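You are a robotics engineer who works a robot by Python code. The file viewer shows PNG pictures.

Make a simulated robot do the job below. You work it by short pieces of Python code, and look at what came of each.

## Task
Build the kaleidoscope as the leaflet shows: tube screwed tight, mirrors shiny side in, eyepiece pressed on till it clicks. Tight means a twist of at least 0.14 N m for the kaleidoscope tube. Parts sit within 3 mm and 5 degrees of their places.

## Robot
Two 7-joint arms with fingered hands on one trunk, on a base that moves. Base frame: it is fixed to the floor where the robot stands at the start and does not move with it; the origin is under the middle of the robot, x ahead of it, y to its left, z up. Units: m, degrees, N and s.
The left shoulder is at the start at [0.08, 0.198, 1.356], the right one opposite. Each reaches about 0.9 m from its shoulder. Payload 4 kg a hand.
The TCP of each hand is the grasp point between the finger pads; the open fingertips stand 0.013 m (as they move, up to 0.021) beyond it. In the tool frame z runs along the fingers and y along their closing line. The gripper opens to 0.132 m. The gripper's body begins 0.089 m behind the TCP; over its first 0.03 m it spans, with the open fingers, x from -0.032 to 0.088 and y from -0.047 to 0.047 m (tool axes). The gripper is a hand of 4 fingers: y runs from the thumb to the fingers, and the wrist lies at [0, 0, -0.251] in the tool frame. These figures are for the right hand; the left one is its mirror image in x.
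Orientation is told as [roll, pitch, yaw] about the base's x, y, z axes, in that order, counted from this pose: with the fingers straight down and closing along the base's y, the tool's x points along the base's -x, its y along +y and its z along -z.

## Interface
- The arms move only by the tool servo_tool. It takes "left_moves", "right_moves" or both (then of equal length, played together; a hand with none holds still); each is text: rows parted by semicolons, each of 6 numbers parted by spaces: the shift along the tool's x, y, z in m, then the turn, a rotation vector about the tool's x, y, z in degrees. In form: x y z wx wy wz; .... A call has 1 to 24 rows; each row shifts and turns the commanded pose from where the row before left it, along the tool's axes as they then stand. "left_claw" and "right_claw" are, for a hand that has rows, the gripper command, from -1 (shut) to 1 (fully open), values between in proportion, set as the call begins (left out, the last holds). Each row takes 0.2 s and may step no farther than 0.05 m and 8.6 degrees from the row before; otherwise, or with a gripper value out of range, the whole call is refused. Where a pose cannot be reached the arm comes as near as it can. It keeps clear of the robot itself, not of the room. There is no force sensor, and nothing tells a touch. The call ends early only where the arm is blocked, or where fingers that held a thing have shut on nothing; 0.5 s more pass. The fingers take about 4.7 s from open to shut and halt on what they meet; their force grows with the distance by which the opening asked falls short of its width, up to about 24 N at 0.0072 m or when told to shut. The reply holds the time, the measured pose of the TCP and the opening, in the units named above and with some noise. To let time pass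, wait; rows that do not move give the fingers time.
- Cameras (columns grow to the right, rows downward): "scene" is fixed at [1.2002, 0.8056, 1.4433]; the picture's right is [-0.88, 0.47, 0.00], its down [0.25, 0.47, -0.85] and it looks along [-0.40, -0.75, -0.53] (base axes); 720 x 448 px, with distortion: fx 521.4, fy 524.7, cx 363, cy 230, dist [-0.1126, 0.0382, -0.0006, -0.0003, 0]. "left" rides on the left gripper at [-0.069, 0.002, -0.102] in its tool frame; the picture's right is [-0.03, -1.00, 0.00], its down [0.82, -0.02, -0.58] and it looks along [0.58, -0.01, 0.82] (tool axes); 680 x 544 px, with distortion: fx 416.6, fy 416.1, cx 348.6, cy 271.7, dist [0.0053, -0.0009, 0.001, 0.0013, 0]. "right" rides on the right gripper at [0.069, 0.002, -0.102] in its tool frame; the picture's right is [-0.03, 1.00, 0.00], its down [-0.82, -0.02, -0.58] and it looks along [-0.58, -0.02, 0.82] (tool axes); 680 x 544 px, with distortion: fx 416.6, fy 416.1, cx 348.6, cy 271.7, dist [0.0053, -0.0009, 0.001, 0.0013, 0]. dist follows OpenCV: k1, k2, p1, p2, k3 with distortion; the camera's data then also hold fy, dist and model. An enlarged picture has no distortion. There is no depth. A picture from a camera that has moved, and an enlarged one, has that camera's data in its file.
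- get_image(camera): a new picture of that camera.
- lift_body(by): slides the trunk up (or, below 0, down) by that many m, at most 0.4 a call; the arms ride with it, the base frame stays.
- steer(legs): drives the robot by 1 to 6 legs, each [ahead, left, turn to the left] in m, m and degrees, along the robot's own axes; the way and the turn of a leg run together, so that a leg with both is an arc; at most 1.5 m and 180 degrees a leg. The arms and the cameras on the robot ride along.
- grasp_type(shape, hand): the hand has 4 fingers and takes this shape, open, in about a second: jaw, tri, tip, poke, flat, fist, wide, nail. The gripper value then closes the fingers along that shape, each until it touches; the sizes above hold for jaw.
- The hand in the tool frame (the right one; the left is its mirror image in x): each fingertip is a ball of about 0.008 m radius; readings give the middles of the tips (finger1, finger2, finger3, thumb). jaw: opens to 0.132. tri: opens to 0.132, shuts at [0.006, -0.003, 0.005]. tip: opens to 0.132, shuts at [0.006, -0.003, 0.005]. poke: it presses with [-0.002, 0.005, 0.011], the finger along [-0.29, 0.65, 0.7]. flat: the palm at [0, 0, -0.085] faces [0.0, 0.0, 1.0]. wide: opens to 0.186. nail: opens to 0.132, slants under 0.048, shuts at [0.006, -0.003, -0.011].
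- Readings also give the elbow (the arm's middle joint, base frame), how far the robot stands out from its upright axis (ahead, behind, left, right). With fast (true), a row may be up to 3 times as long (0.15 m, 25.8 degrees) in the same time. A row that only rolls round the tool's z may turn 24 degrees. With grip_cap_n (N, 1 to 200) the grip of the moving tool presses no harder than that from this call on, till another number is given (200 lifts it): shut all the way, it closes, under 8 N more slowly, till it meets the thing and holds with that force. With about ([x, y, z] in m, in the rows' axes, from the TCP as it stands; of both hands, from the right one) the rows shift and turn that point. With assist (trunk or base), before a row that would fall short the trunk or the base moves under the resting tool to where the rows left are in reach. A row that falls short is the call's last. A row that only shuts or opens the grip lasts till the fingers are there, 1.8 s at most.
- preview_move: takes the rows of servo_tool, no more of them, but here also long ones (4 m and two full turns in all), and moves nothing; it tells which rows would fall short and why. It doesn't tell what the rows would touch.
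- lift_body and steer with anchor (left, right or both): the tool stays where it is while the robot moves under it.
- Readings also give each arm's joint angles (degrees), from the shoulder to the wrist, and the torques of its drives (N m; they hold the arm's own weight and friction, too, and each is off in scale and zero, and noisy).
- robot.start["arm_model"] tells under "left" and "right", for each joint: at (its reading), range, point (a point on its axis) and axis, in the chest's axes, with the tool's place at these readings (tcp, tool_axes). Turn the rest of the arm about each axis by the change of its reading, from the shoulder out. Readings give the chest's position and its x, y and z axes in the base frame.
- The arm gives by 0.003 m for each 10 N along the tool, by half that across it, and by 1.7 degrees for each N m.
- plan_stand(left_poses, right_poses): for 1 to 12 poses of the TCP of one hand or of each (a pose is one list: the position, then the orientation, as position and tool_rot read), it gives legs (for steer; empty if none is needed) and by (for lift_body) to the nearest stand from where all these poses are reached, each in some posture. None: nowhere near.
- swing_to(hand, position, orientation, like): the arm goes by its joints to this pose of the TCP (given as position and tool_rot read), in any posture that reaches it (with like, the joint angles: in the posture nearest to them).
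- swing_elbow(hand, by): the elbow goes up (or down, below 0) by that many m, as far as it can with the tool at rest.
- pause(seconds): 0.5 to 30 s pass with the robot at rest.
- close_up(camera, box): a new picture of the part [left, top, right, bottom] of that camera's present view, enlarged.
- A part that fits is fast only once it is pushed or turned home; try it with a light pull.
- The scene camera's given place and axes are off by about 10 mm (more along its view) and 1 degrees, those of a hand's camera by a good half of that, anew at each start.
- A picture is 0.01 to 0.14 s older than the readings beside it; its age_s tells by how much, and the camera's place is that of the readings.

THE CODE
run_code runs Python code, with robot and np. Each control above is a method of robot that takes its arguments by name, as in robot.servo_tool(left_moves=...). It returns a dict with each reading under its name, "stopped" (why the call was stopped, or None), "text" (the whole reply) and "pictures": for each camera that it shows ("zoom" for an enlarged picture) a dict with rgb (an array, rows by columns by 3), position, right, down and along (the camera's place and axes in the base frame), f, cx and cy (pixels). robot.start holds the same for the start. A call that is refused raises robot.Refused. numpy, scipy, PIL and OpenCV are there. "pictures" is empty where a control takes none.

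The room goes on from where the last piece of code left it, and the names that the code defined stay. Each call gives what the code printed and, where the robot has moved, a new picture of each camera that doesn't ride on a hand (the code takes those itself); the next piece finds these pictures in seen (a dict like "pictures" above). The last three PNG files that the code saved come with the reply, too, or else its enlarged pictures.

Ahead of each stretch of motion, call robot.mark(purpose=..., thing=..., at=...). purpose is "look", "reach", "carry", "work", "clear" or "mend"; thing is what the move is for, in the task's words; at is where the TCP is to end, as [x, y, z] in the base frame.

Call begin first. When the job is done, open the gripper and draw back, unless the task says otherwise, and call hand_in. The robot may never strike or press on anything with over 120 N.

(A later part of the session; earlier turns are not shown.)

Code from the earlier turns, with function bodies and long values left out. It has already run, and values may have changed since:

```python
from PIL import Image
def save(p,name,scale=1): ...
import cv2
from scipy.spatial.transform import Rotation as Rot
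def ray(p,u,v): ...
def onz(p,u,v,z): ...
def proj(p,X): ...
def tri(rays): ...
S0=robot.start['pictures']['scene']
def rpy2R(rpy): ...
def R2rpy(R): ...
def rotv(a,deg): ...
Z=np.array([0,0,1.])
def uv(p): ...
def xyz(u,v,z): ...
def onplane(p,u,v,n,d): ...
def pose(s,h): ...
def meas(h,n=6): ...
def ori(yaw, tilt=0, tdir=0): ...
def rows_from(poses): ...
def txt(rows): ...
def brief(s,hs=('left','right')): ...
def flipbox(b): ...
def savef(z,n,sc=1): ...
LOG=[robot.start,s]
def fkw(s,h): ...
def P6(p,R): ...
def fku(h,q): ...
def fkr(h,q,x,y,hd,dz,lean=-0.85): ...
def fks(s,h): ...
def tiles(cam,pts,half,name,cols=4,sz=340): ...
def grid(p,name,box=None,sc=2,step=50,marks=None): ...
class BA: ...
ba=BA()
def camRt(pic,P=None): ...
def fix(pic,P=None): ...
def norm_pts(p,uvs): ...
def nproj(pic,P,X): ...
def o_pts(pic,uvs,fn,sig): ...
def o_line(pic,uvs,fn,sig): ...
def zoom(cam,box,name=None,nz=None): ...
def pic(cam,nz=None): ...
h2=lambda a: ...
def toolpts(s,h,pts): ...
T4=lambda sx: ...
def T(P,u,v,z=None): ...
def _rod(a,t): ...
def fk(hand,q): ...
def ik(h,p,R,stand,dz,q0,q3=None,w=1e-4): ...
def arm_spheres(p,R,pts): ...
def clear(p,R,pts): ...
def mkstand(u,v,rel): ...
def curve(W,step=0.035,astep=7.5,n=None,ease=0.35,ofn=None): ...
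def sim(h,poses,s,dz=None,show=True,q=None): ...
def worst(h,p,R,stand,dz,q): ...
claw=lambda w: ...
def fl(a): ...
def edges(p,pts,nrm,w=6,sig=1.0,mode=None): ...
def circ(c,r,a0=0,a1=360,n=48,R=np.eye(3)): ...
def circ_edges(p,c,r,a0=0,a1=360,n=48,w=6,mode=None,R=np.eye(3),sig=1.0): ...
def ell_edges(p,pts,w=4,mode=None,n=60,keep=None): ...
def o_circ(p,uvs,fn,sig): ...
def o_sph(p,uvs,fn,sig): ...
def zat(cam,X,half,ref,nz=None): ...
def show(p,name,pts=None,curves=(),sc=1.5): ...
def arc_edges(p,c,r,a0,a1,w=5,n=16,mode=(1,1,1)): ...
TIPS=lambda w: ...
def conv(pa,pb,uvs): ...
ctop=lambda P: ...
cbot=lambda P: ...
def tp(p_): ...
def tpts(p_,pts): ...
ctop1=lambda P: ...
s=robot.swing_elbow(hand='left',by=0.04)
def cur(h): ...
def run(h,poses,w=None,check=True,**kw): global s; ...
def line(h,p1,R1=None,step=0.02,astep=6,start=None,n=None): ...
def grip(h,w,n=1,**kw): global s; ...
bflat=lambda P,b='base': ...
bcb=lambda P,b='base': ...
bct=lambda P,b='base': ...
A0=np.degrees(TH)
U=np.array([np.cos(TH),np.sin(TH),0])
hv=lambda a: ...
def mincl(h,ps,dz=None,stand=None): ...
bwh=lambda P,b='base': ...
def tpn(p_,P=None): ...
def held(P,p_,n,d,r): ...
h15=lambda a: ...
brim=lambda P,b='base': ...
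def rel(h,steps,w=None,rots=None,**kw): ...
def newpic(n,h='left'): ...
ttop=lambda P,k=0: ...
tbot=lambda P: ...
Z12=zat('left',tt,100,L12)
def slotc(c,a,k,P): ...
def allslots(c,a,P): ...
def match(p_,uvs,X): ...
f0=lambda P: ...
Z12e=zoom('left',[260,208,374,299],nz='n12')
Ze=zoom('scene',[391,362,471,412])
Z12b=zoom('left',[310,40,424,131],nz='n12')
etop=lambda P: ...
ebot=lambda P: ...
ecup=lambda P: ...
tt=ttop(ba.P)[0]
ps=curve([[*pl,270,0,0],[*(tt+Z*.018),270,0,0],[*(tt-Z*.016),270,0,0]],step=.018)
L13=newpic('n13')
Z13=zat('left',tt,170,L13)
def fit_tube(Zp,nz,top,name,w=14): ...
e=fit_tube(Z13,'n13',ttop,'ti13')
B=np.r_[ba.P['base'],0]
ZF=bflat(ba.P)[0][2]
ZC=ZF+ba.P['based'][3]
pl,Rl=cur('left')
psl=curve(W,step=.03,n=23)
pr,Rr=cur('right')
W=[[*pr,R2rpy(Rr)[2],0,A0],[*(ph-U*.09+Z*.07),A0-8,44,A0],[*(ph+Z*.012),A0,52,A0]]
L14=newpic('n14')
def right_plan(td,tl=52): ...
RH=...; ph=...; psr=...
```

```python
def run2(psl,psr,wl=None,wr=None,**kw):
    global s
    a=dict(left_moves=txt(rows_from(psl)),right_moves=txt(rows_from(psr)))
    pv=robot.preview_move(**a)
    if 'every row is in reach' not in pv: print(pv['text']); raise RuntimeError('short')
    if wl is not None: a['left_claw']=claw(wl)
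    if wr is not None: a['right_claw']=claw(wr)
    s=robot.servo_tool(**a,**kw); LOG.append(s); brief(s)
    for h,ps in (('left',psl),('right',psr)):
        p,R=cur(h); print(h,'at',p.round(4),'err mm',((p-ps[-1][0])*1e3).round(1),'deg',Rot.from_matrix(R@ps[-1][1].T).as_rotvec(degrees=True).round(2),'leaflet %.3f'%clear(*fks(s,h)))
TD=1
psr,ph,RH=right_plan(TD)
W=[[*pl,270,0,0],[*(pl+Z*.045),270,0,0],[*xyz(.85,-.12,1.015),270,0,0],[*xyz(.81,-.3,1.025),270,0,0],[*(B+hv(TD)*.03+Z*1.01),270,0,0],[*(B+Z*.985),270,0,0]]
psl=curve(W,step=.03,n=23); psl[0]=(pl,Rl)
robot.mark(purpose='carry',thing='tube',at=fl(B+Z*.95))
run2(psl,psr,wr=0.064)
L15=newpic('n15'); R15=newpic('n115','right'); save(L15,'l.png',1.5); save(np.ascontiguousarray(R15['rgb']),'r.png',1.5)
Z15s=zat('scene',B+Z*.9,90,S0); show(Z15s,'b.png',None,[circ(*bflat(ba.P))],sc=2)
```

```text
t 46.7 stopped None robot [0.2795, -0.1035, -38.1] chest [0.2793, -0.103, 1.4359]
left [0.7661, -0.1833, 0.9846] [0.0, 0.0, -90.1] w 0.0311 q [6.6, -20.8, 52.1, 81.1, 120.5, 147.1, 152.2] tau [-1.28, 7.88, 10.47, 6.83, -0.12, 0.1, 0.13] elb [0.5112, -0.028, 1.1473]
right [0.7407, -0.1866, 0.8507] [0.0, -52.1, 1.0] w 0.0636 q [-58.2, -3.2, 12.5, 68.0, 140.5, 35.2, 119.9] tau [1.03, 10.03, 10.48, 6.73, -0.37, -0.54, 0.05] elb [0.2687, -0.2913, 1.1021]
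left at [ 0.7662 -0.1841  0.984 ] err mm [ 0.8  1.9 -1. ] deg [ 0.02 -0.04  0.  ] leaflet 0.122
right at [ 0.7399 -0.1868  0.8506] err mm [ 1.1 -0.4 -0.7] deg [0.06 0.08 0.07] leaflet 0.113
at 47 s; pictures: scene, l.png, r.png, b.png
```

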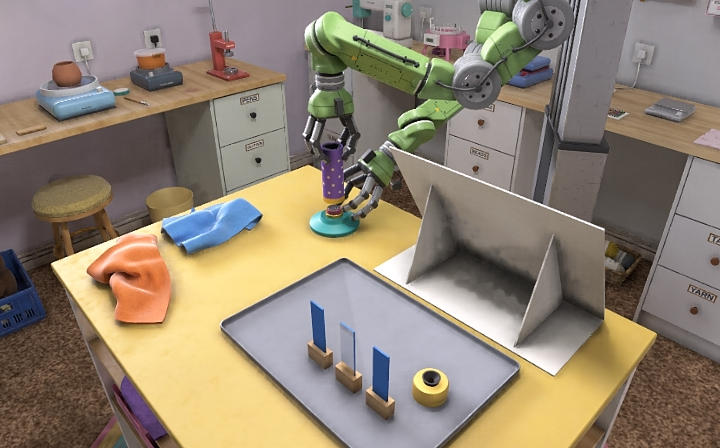

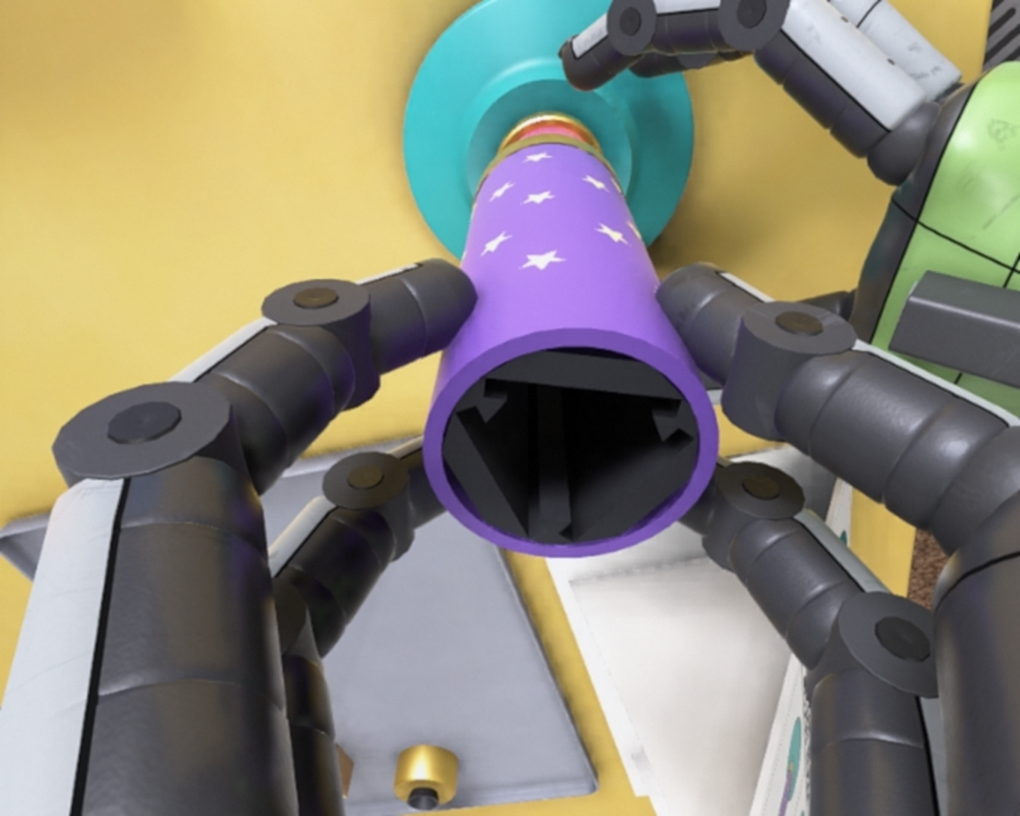

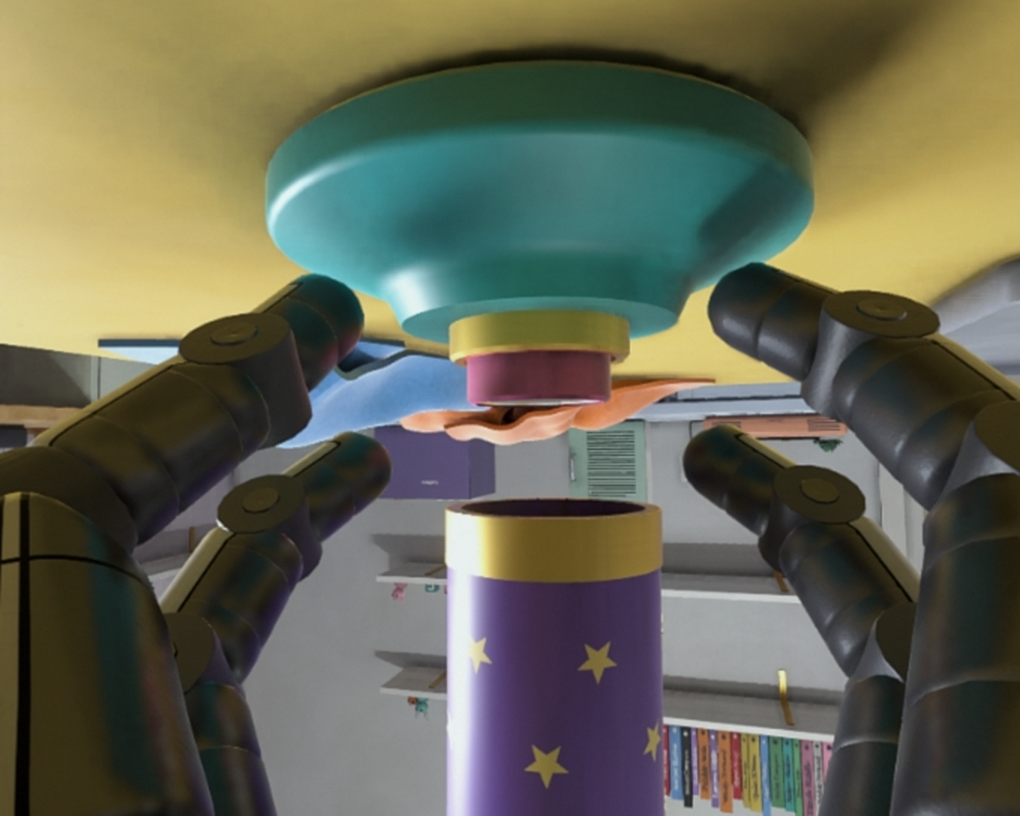

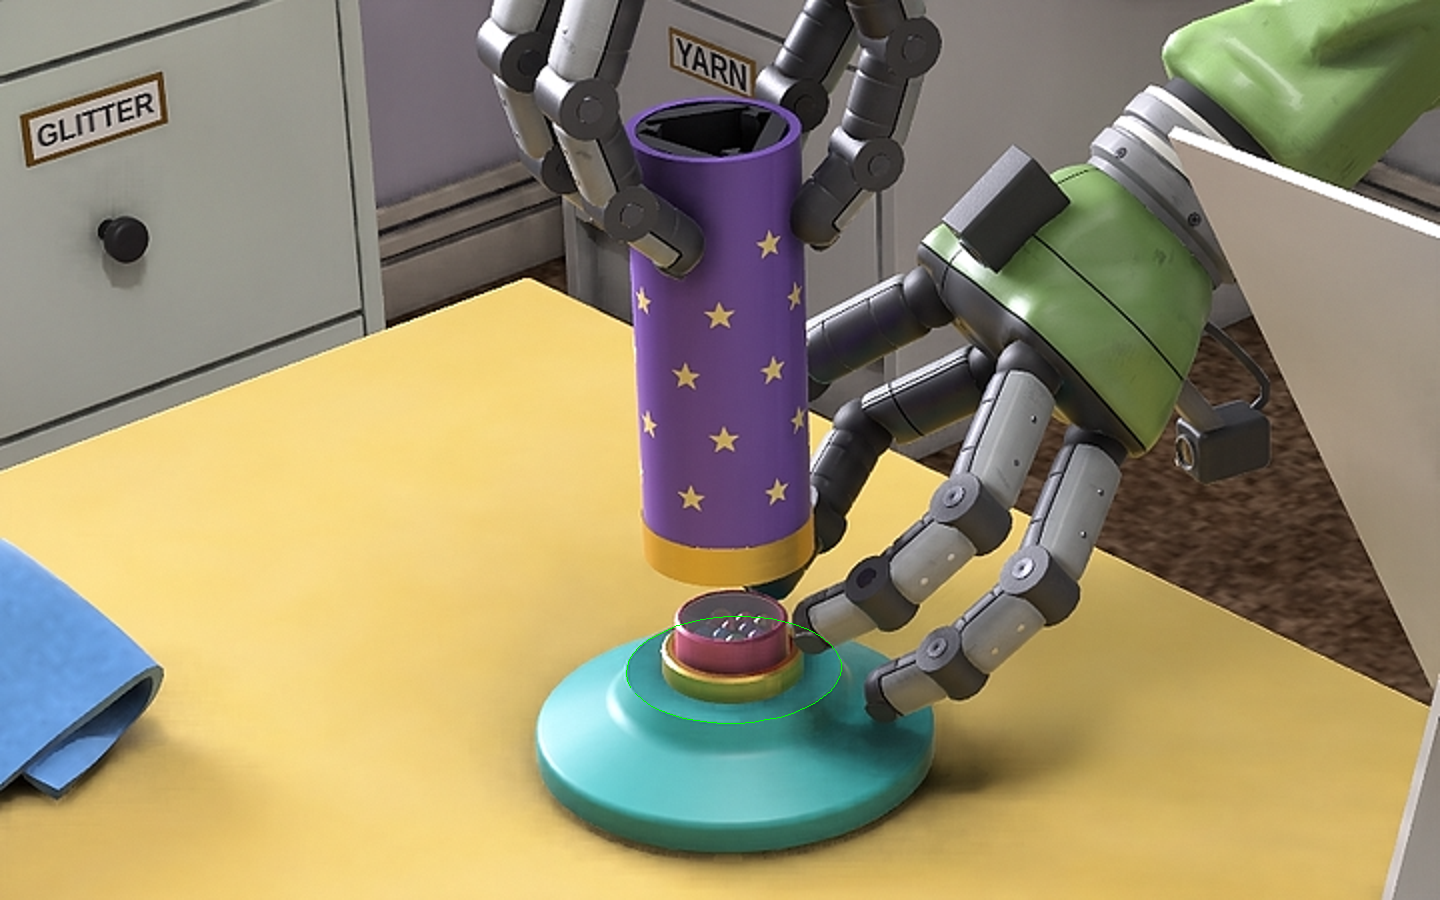

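```python
def jac(s,h):
    q=np.array(s[h+'_joint angles']); x,y,hd=s['robot x, y, heading']; dz=s['chest position'][2]-1.3586; p,R,_=fkr(h,q,x,y,hd,dz); J=[]
    for i in range(7):
        qq=q.copy(); qq[i]+=.01; p1,R1,_=fkr(h,qq,x,y,hd,dz); J.append(np.r_[p1-p,cv2.Rodrigues(R1@R.T)[0].ravel()]/np.radians(.01))
    return np.array(J).T
def force(sa,sb,h):
    d=np.array(sb[h+'_joint torques'])-sa[h+'_joint torques']; return np.linalg.lstsq(jac(sb,h)[:3].T/np.array([.5,.7,.5,.4,.15,.15,.1])[:,None],d/np.array([.5,.7,.5,.4,.15,.15,.1]),rcond=None)[0].round(1)
sa=s; print(s['right_fingertips'])
robot.mark(purpose='work',thing='base',at=fl(ph))
rel('right',[[-.0005,.0003,-.005],[-.0005,.0002,-.004],[0,0,-.003],[0,0,-.002]]); print(s['right_fingertips'],'force by hand',force(sa,s,'right')); sr_free=sa
R16=newpic('n116','right'); Zr=zoom('right',[240,170,480,362],nz='n116'); savef(R16,'r.png',1.5)
Z16s=zat('scene',B+Z*.845,50,S0); show(Z16s,'b.png',None,[circ(*bflat(ba.P))],sc=2)
```

```text
[[0.0174, 0.04, 0.0045], [-0.0176, 0.0399, 0.0047], [-0.0181, -0.0397, 0.005], [0.0173, -0.0391, 0.0045]]
t 48.0 stopped None robot [0.2795, -0.1035, -38.1] chest [0.2796, -0.1034, 1.4366]
right [0.7402, -0.1852, 0.8438] [1.1, -52.4, 0.3] w 0.0633 q [-58.1, -1.9, 11.0, 66.2, 140.1, 32.5, 122.4] tau [0.82, 5.95, 6.45, 3.25, 0.01, 0.57, -0.16] elb [0.2732, -0.2904, 1.1031]
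at [ 0.7393 -0.186   0.842 ] err mm [0.4 0.3 5.4] deg [ 0.68 -0.32  0.18] leaflet clearance 0.111
[[0.0181, 0.0388, 0.004], [-0.0176, 0.0399, 0.0047], [-0.0181, -0.0397, 0.005], [0.0173, -0.0391, 0.0045]] force by hand [-1.1 -0.1 -6.6]
at 48 s; pictures: scene, r.png, b.png
```

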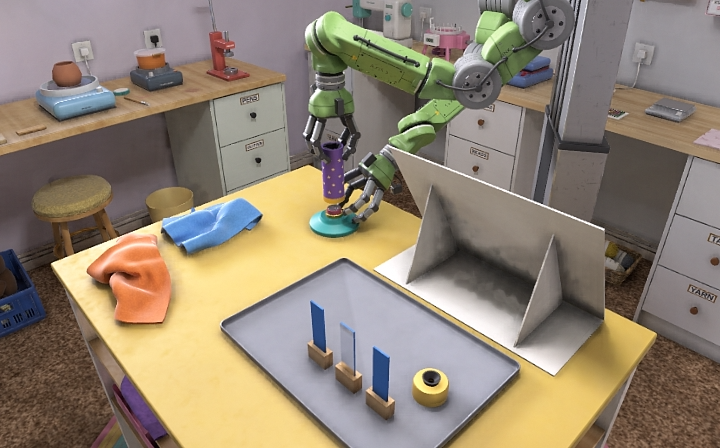

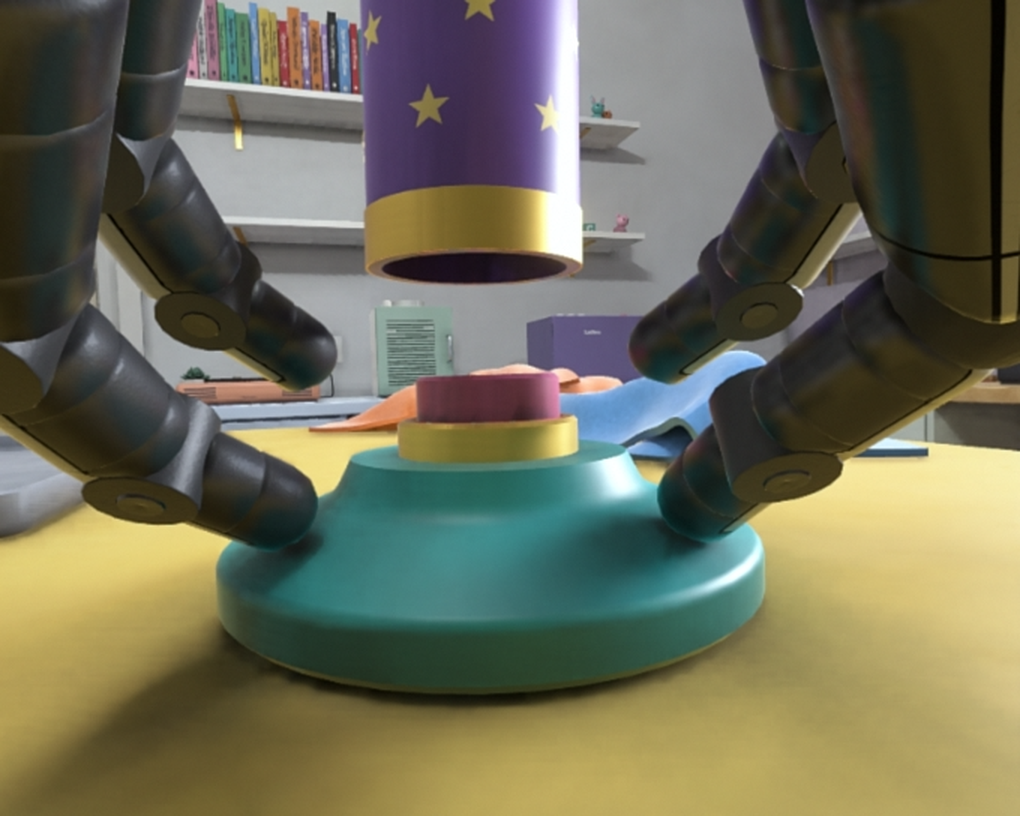

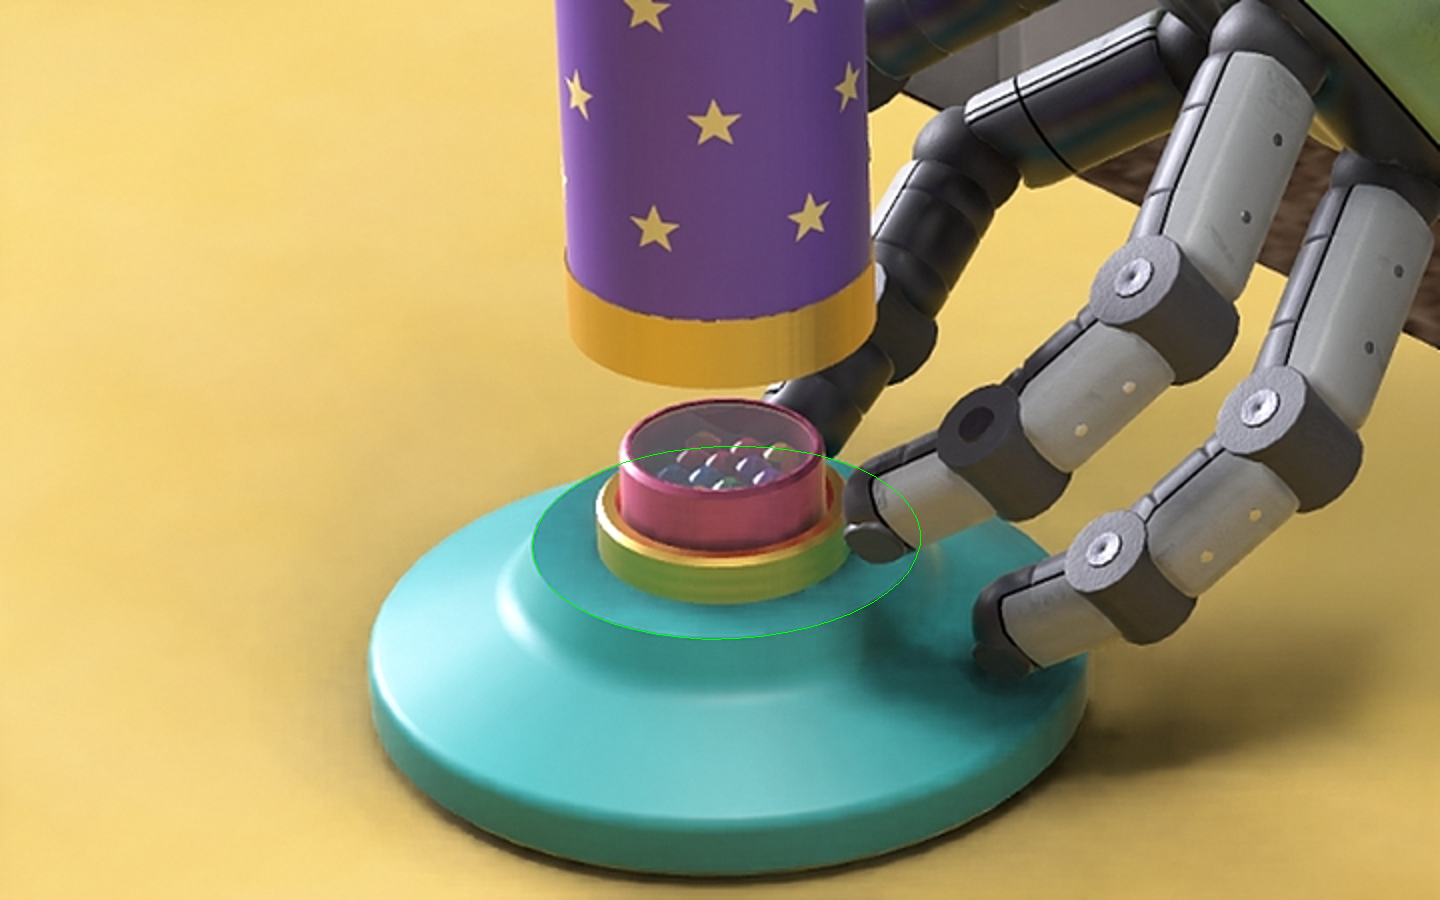

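```python
def o_cyl(p,uvs,fn,sig):
    n=np.c_[norm_pts(p,uvs),np.ones(len(uvs))]; k=np.sqrt(min(1,10/len(uvs)))
    def g(P):
        c,r,ax=fn(P); M,t=camRt(p,P); d=n@M.T; m=np.cross(d,ax); m/=np.linalg.norm(m,axis=1)[:,None]
        return k*(np.abs(m@(c-t))-r)/np.linalg.norm(c-t)*p['f']/sig
    return g
def cyl_edges(p,c,r,ax,d0,d1,n=8,w=8,mode=None,sides=(1,-1)):
    f=fix(p); v=f['position']-c; v=v-ax*(v@ax); D=np.linalg.norm(v); v/=D; sd=np.cross(ax,v); out=[]
    for sg in sides:
        o=r*(v*r/D+sg*sd*np.sqrt(1-(r/D)**2)); X=c+o+np.outer(np.linspace(d0,d1,n),ax); q=proj(f,X); t=q[-1]-q[0]; nr=np.array([-t[1],t[0]])/np.linalg.norm(t); nr*=np.sign(nr@(proj(f,X[0]+sg*sd*.001)[0]-q[0]))
        out.append(edges(p,q,[nr]*n,w,1.0,mode))
    return np.concatenate(out)
f15=lambda a:np.array([679,543])-h15(a)
# right camera against the base
ba.obs['r16c']=o_cyl(R16,f15([(398.5,435),(399,452),(578.5,430),(579,447)]),lambda P:(*bcb(P),Z),.5)
ba.obs['r16b']=o_circ(R16,f15([(420,461),(490,461),(560,456)]),bcb,.7)
ba.obs['r16f']=o_circ(R16,f15([(350,460),(400,470),(490,470),(580,463),(627,452)]),bflat,.7)
ba.obs['r16r']=o_cyl(R16,f15([(216,590),(217,610),(765,570),(765,590)]),lambda P:(*brim(P),Z),.7)
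ba.solve(['right','n116'],['Rf','cR','tR','lcR','leR','dR','tc2r','r16c','r16b','r16f','r16r']); print(ba.P['right'].round(4),ba.P['n116'].round(4))
e=cyl_edges(Zr,*bcb(ba.P),Z,.001,.006,n=5,w=4); ba.obs['r16c']=o_cyl(Zr,e,lambda P:(*bcb(P),Z),.5); ec=e
ba.solve(['right','n116'],['Rf','cR','tR','lcR','leR','dR','tc2r','r16c','r16b','r16f','r16r'])
ba.par('tb',[*(B[:2]+[.001,.003]),.871,0,0],[.01]*3+[.05]*2,force=True)
def tub(P,d,r):
    a=np.r_[P['tb'][3:],1]; a/=np.linalg.norm(a); return P['tb'][:3]+a*d,r,a
L16=newpic('n16'); Z16t=zat('scene',B+Z*1.0,40,S0)
ba.obs['u1']=o_circ(R16,f15([(365,270),(400,255),(470,250),(545,253),(583,264),(545,279),(470,283),(400,281)]),lambda P:tub(P,0,.025),.7)
ba.obs['u2']=o_circ(Z16s,h2([(571,333),(600,362),(650,381),(715,388),(790,379),(850,354),(875,325)]),lambda P:tub(P,0,.025),.5)
ba.solve(['tb'],['u1','u2'])
e3=cyl_edges(R16,*tub(ba.P,0,.0245),.018,.06,w=4); ba.obs['u3']=o_cyl(R16,e3,lambda P:tub(P,0,.0245),.5)
e4=circ_edges(Z16t,*tub(ba.P,.13,.0214)[:2],w=7,mode=(0,0,1)); ba.obs['u4']=o_circ(Z16t,e4,lambda P:tub(P,.1301,.0214),.7)
ba.solve(['tb'],['u1','u2','u3','u4']); print('bottom offset',(ba.P['tb'][:3]-B-Z*ZC).round(4),'tilt deg',np.degrees(ba.P['tb'][3:]).round(2))
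show(Z16t,'a.png',e4,[circ(*tub(ba.P,.13,.0245)[:2])]); show(Zr,'b.png',ec,[circ(*f(ba.P)) for f in (bflat,bcb,bct)]+[circ(B+Z*(ZF+.017),.016)])
```

```text
{'Rf': 0.37, 'cR': 1.08, 'tR': 0.87, 'lcR': 0.35, 'leR': 1.03, 'dR': 0.7, 'tc2r': 0.3, 'r16c': 0.4, 'r16b': 8.45, 'r16f': 9.16, 'r16r': 0.55}
[-0.002  -0.0029  0.0013  0.0033 -0.0016  0.0008] [ 0.     -0.0002 -0.0005 -0.0024  0.     -0.0001]
{'Rf': 0.42, 'cR': 0.72, 'tR': 1.19, 'lcR': 0.21, 'leR': 0.98, 'dR': 0.33, 'tc2r': 0.48, 'r16c': 0.16, 'r16b': 0.8, 'r16f': 0.79, 'r16r': 0.14}
{'u1': 0.73, 'u2': 0.43}
{'u1': 1.45, 'u2': 0.62, 'u3': 1.77, 'u4': 0.22}
bottom offset [-0.0001  0.0016  0.0345] tilt deg [-0.2  -0.76]
at 48 s; pictures: a.png, b.png
```

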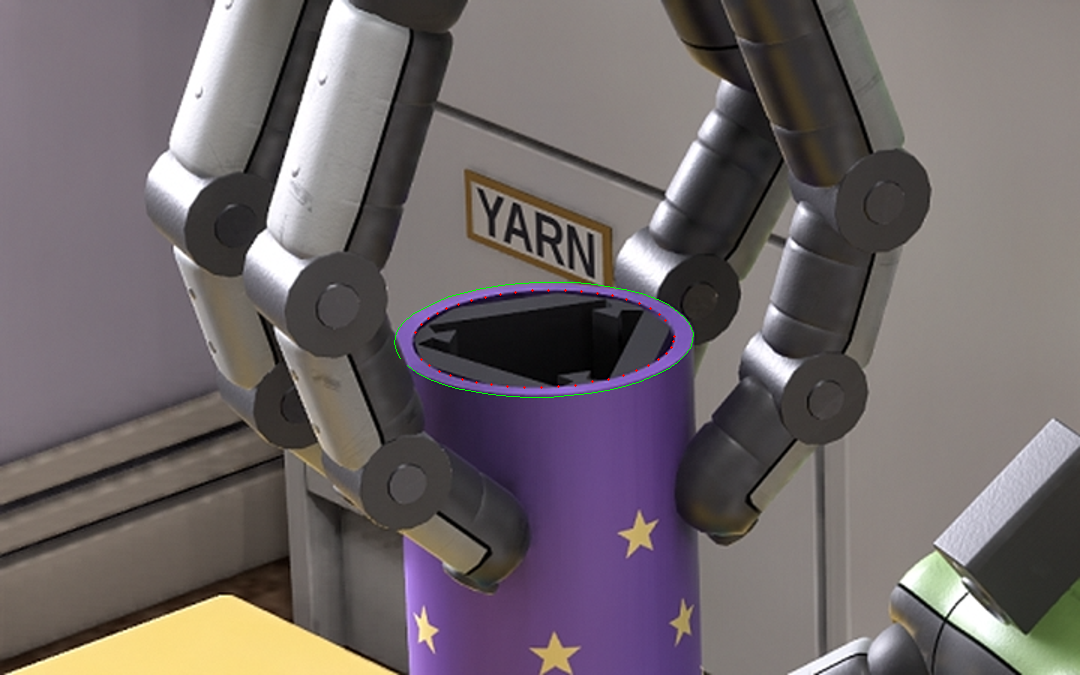

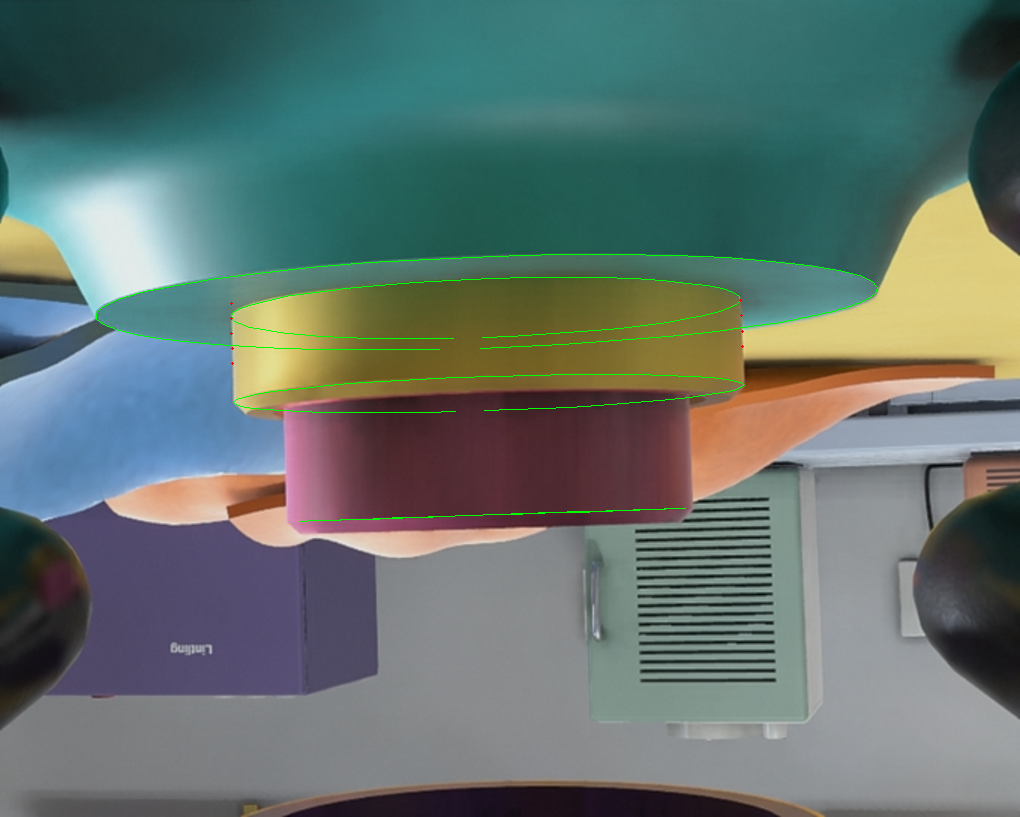

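```python
robot.mark(purpose='carry',thing='tube',at=fl(B+Z*.947))
rel('left',[[.0003,-.0003,-.01],[.0002,-.0002,-.01],[0,0,-.007],[0,0,-.004]],rots=[[-.3,.1,0],[-.3,.1,0],[0,0,0],[0,0,0]])
def fit_tb(guess,w=12,names=('a.png','b.png')):
    global Zr,Zs
    ba.par('tb',guess,[.01]*3+[.05]*2,force=True)
    Rp=pic('right','n116'); Zr=zoom('right',[200,180,520,436],nz='n116'); Zs=zat('scene',B+Z*.89,75,S0)
    for p_ in (Rp,Zr):
        for k in ('position','right','down','along'): p_[k]=R16[k]
    for w_ in (w,3):
        e1=cyl_edges(Zr,*tub(ba.P,0,.025),.002,.011,n=5,w=w_); e3=cyl_edges(Rp,*tub(ba.P,0,.0245),.02,.095,n=10,w=w_/2+1)
        e2=circ_edges(Zs,*tub(ba.P,.013,.025)[:2],0,90,16,w=w_/2+1,mode=(1,1,-1)); e4=circ_edges(Zs,*tub(ba.P,.13,.0214)[:2],w=w_/3+1,mode=(0,0,1)); e5=cyl_edges(Zs,*tub(ba.P,0,.0245),.02,.09,n=10,w=w_/2+1,mode=(0,1,-1))
        e6=circ_edges(Zr,*tub(ba.P,.013,.025)[:2],130,230,16,w=w_*2,mode=(-1,-1,1))
        ba.obs['u1']=o_cyl(Zr,e1,lambda P:tub(P,0,.025),.5); ba.obs['u3']=o_cyl(Rp,e3,lambda P:tub(P,0,.0245),.5); ba.obs['u2']=o_cyl(Zs,e5,lambda P:tub(P,0,.0245),.3); ba.obs['u4']=o_circ(Zs,e4,lambda P:tub(P,.1301,.0214),.4)
        ba.solve(['tb'],['u1','u2','u3','u4'],verbose=w_==3)
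    print('bottom offset from flat mm',((ba.P['tb'][:3]-B-Z*ZF)*1e3).round(1),'tilt deg',np.degrees(ba.P['tb'][3:]).round(2))
    show(Zr,names[0],e1,[circ(*bflat(ba.P)),circ(*tub(ba.P,0,.025)[:2])]); Image.open(names[0]).rotate(180).save(names[0]); show(Zs,names[1],np.r_[e4,e5],[circ(*bflat(ba.P))],sc=2)
fit_tb([*B[:2],ZC+.0035,0,0])
```

```text
t 49.3 stopped None robot [0.2795, -0.1035, -38.1] chest [0.2794, -0.1036, 1.4365]
left [0.7654, -0.1835, 0.9531] [-0.2, -0.3, -90.1] w 0.0312 q [6.9, -17.9, 44.1, 82.6, 126.7, 139.7, 157.7] tau [-1.79, 8.32, 10.39, 7.28, -0.15, 0.06, 0.18] elb [0.5109, -0.0259, 1.134]
at [ 0.7646 -0.185   0.9533] err mm [-0.9 -0.1 -0.5] deg [ 0.29  0.21 -0.06] leaflet clearance 0.110
{'u1': 0.79, 'u2': 1.33, 'u3': 1.2, 'u4': 0.22}
bottom offset from flat mm [ 0.1  0.5 11.8] tilt deg [ 0.01 -0.5 ]
at 49 s; pictures: scene, a.png, b.png
```

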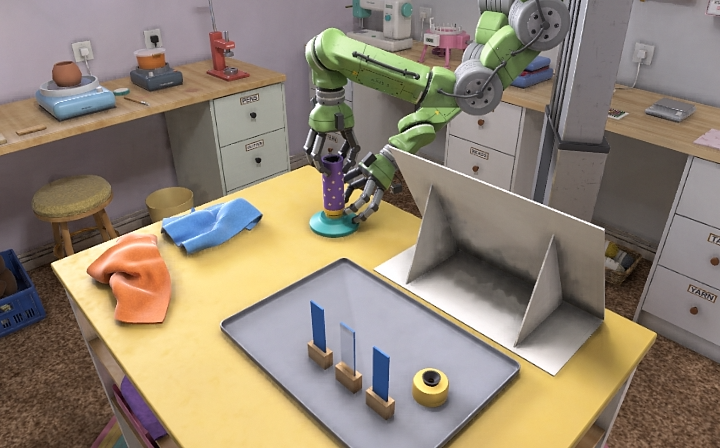

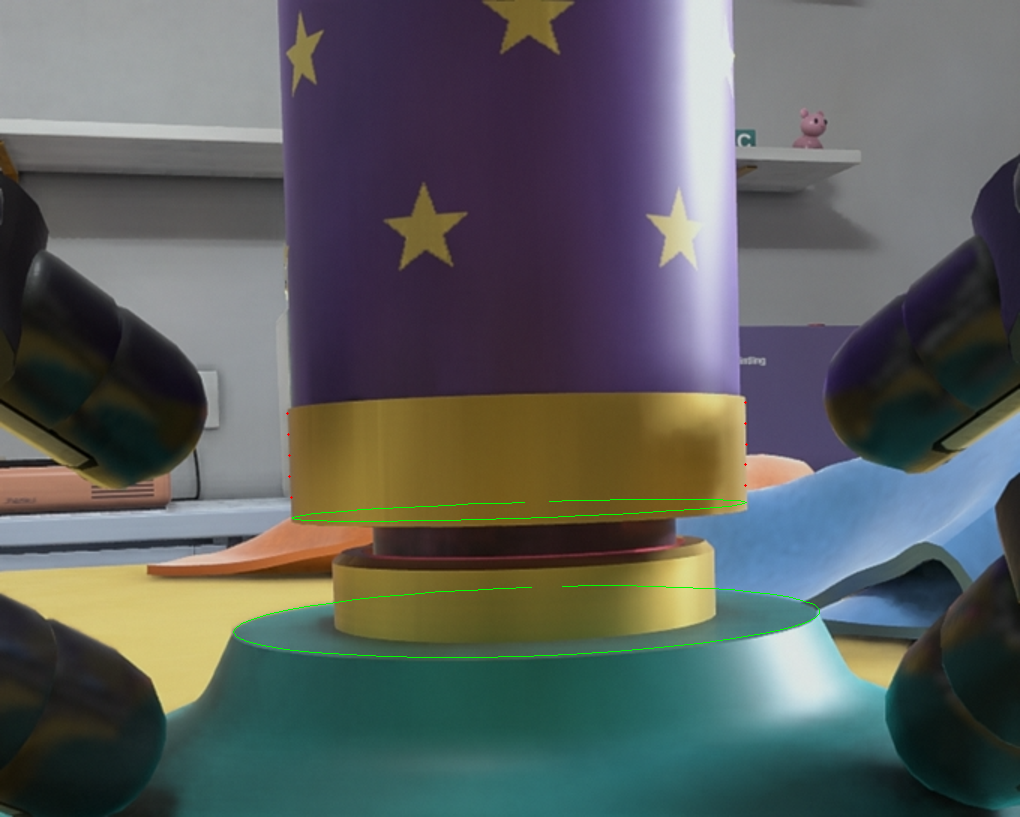

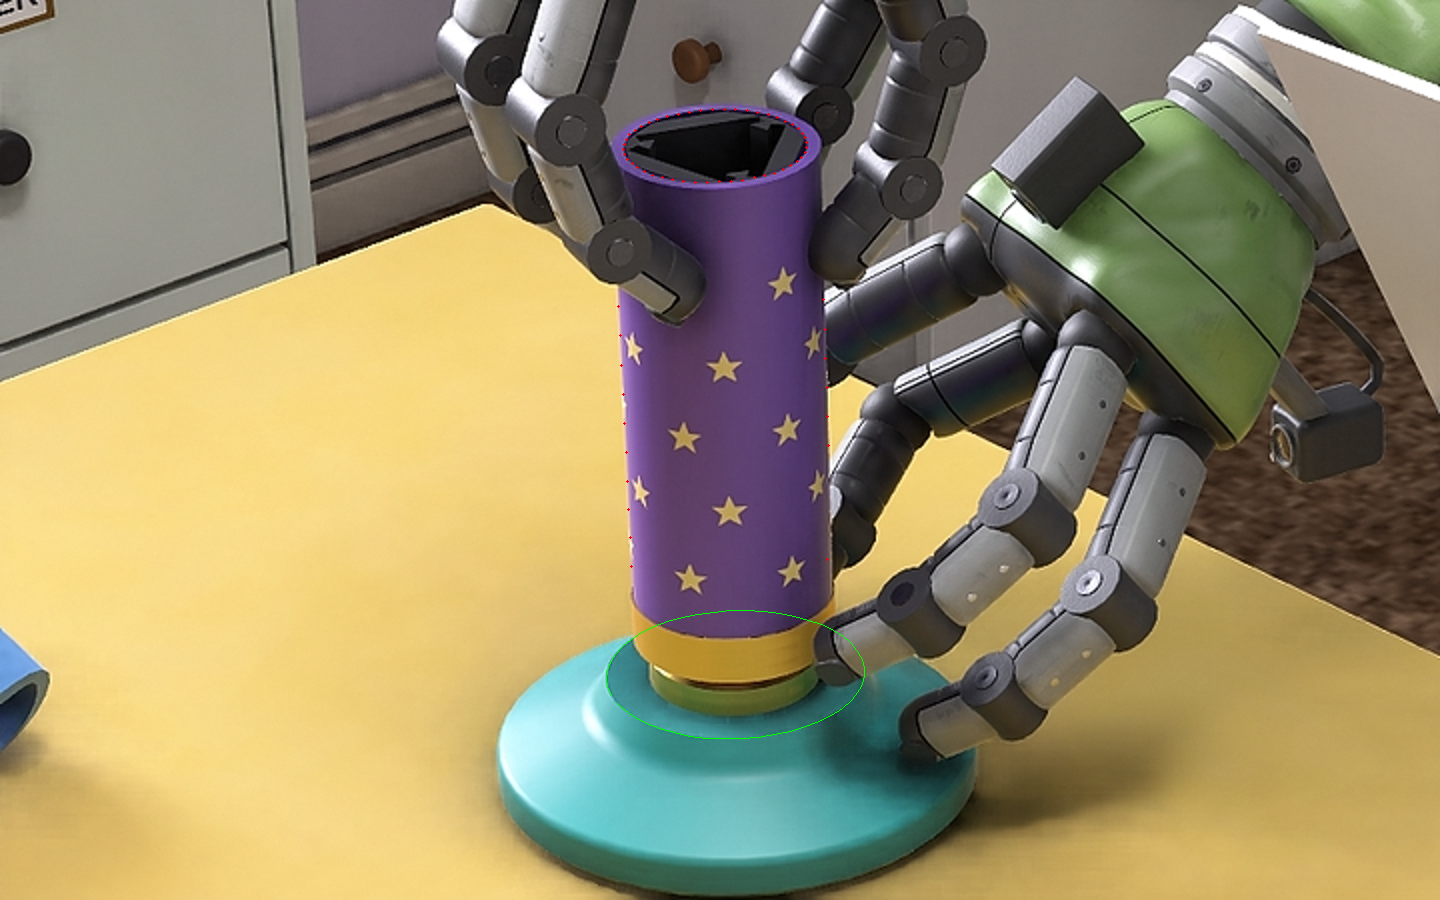

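```python
sl_free=s
rel('left',[[0,-.0003,-.002],[0,0,-.002],[0,0,-.0015],[0,0,-.001]]); print('force',force(sl_free,s,'left'),s['left_fingertips'])
fit_tb([*B[:2],ZF+.0065,0,0])
```

```text
t 50.6 stopped None robot [0.2795, -0.1034, -38.1] chest [0.2769, -0.1021, 1.4358]
left [0.7648, -0.1842, 0.9505] [-0.1, -0.4, -90.2] w 0.0311 q [6.8, -17.4, 43.0, 82.6, 127.5, 138.5, 158.6] tau [-1.85, 7.27, 9.24, 6.14, 0.15, 0.14, 0.14] elb [0.5077, -0.0226, 1.1352]
at [ 0.7657 -0.1853  0.9484] err mm [ 1.1 -0.1  1.6] deg [-0.09 -0.22 -0.  ] leaflet clearance 0.109
force [ 0.1 -1.4 -3.9] [[-0.0177, 0.0237, 0.0037], [0.0179, 0.0207, 0.0054], [0.018, -0.0207, 0.0045], [-0.0189, -0.0232, 0.0056]]
{'u1': 0.87, 'u2': 1.49, 'u3': 0.63, 'u4': 0.25}
bottom offset from flat mm [0.7 0.5 8. ] tilt deg [-0.05 -0.33]
at 51 s; pictures: scene, a.png, b.png
```

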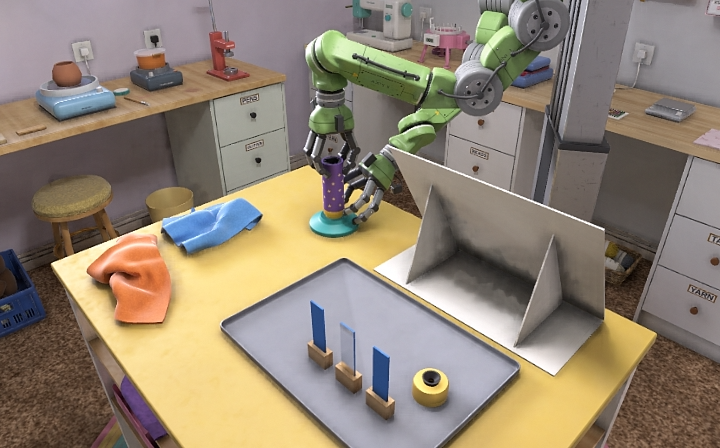

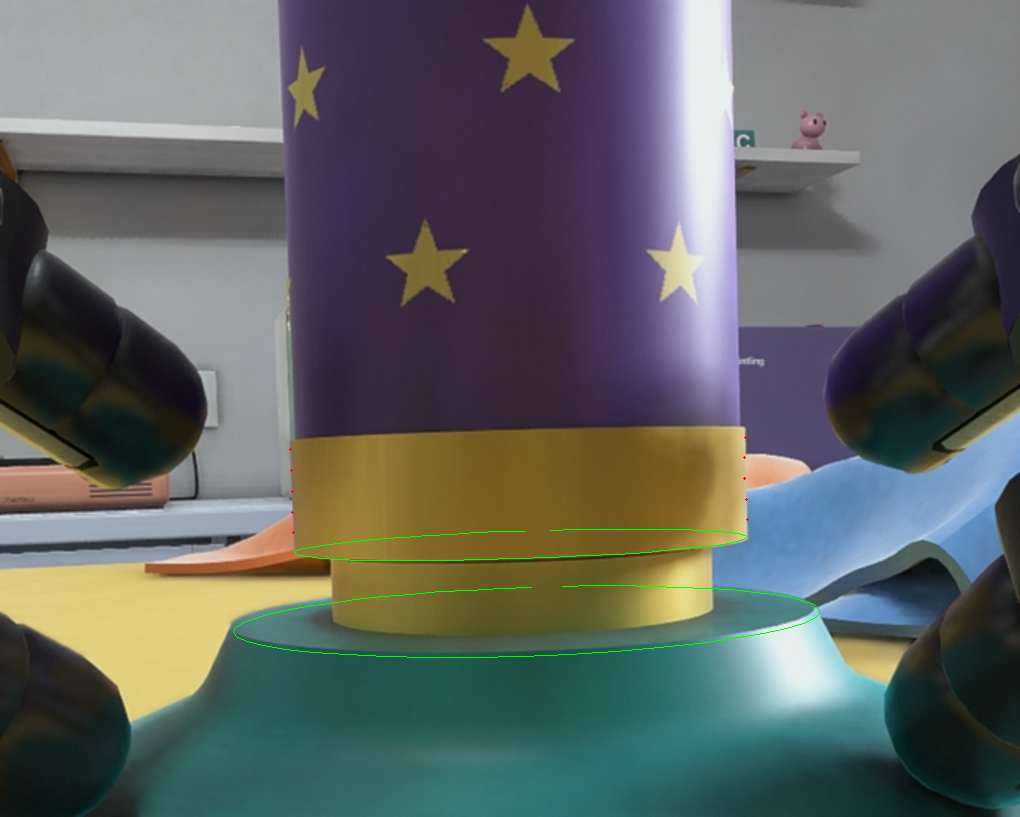

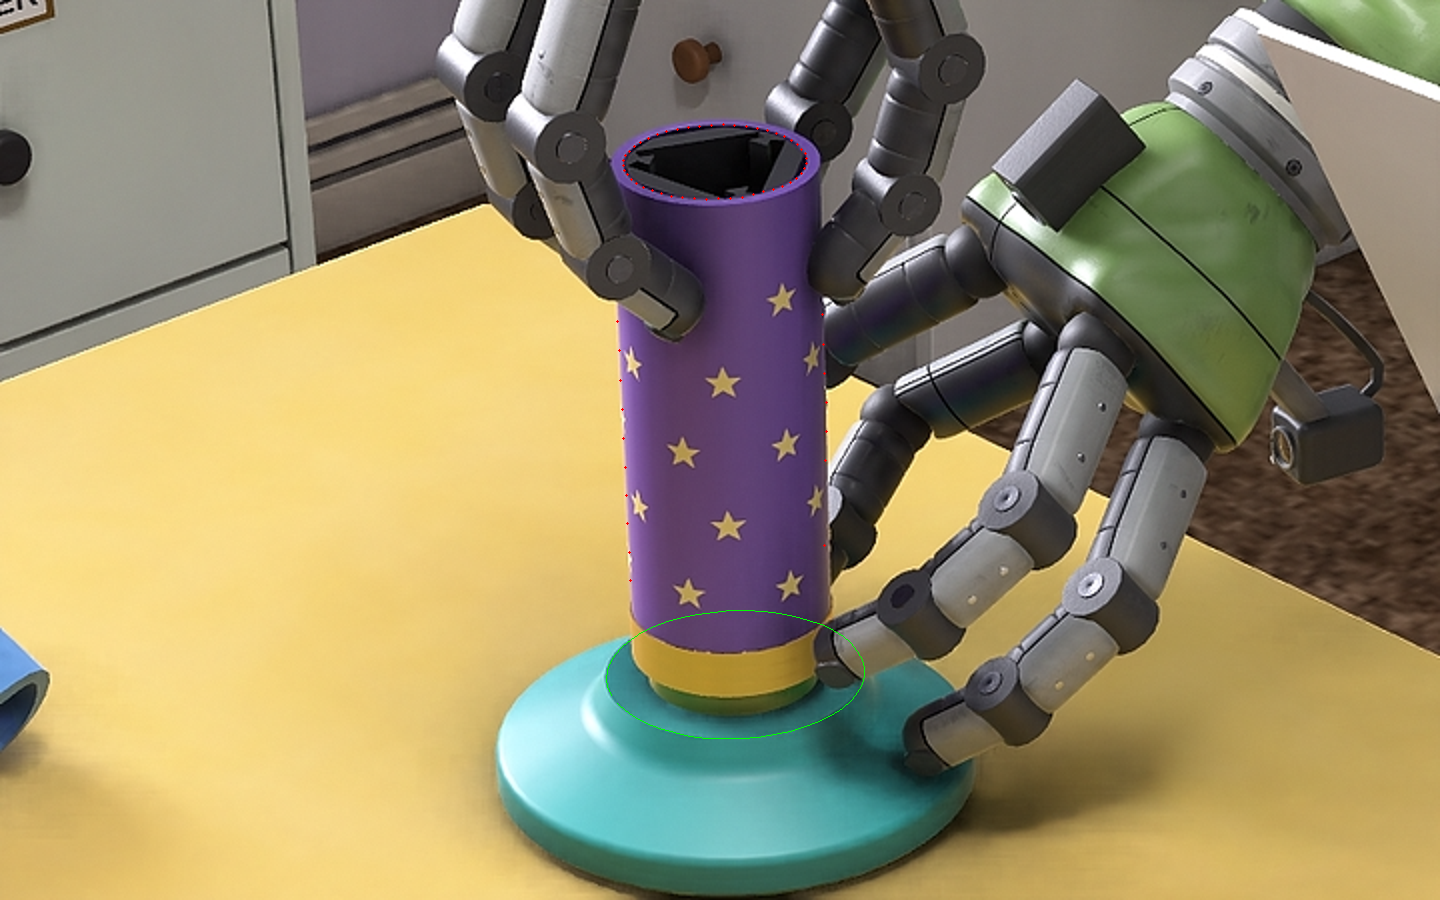

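```python
print('right force',force(sr_free,s,'right'),s['right_fingertips'],s['right_grip_width'])
def screw(deg,dz,n=None,**kw):
    n=n or int(np.ceil(abs(deg)/8.4)); p,R=cur('left'); ps=[(p+Z*dz*t,rotv(Z,-deg*t)@R) for t in np.linspace(0,1,n+1)]
    run('left',ps,**kw); print('left force',force(sl_free,s,'left'),s['left_fingertips'],'\nright force',force(sr_free,s,'right'),s['right_fingertips'],s['right_joint torques'])
robot.mark(purpose='work',thing='tube',at=fl(B+Z*.942))
screw(100,-.0007)
fit_tb([*B[:2],ZF+.007,0,0])
```

```text
right force [ 2.9  1.2 -9.2] [[0.0179, 0.0422, 0.006], [-0.0176, 0.0399, 0.0047], [-0.0181, -0.0397, 0.005], [0.0173, -0.0391, 0.0045]] 0.0646
t 53.5 stopped None robot [0.2795, -0.1035, -38.1] chest [0.2786, -0.102, 1.4375]
left [0.7675, -0.1861, 0.9472] [0.1, 0.0, 170.2] w 0.0313 q [6.5, -24.1, 57.0, 70.8, 132.7, 130.5, 64.7] tau [-1.67, 4.59, 7.48, 5.0, -0.1, 0.68, 0.12] elb [0.5116, -0.0258, 1.1602]
at [ 0.7661 -0.186   0.9483] err mm [ 0.4 -0.6  0.6] deg [-0.12 -0.29  0.28] leaflet clearance 0.116
left force [-3.6  2.1 -4.1] [[-0.0181, 0.0248, 0.0037], [0.0179, 0.0207, 0.0054], [0.018, -0.0207, 0.0045], [-0.0193, -0.0219, 0.0054]] 
right force [  5.   -1.6 -10. ] [[0.0176, 0.0415, 0.0052], [-0.0176, 0.0399, 0.0047], [-0.0181, -0.0397, 0.005], [0.0173, -0.0391, 0.0045]] [2.27, 7.49, 6.1, 3.14, -0.33, 0.46, -0.04]
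{'u1': 0.64, 'u2': 1.4, 'u3': 0.68, 'u4': 0.89}
bottom offset from flat mm [ 0.4 -0.1  6.7] tilt deg [-0.15 -0.52]
at 54 s; pictures: scene, a.png, b.png
```

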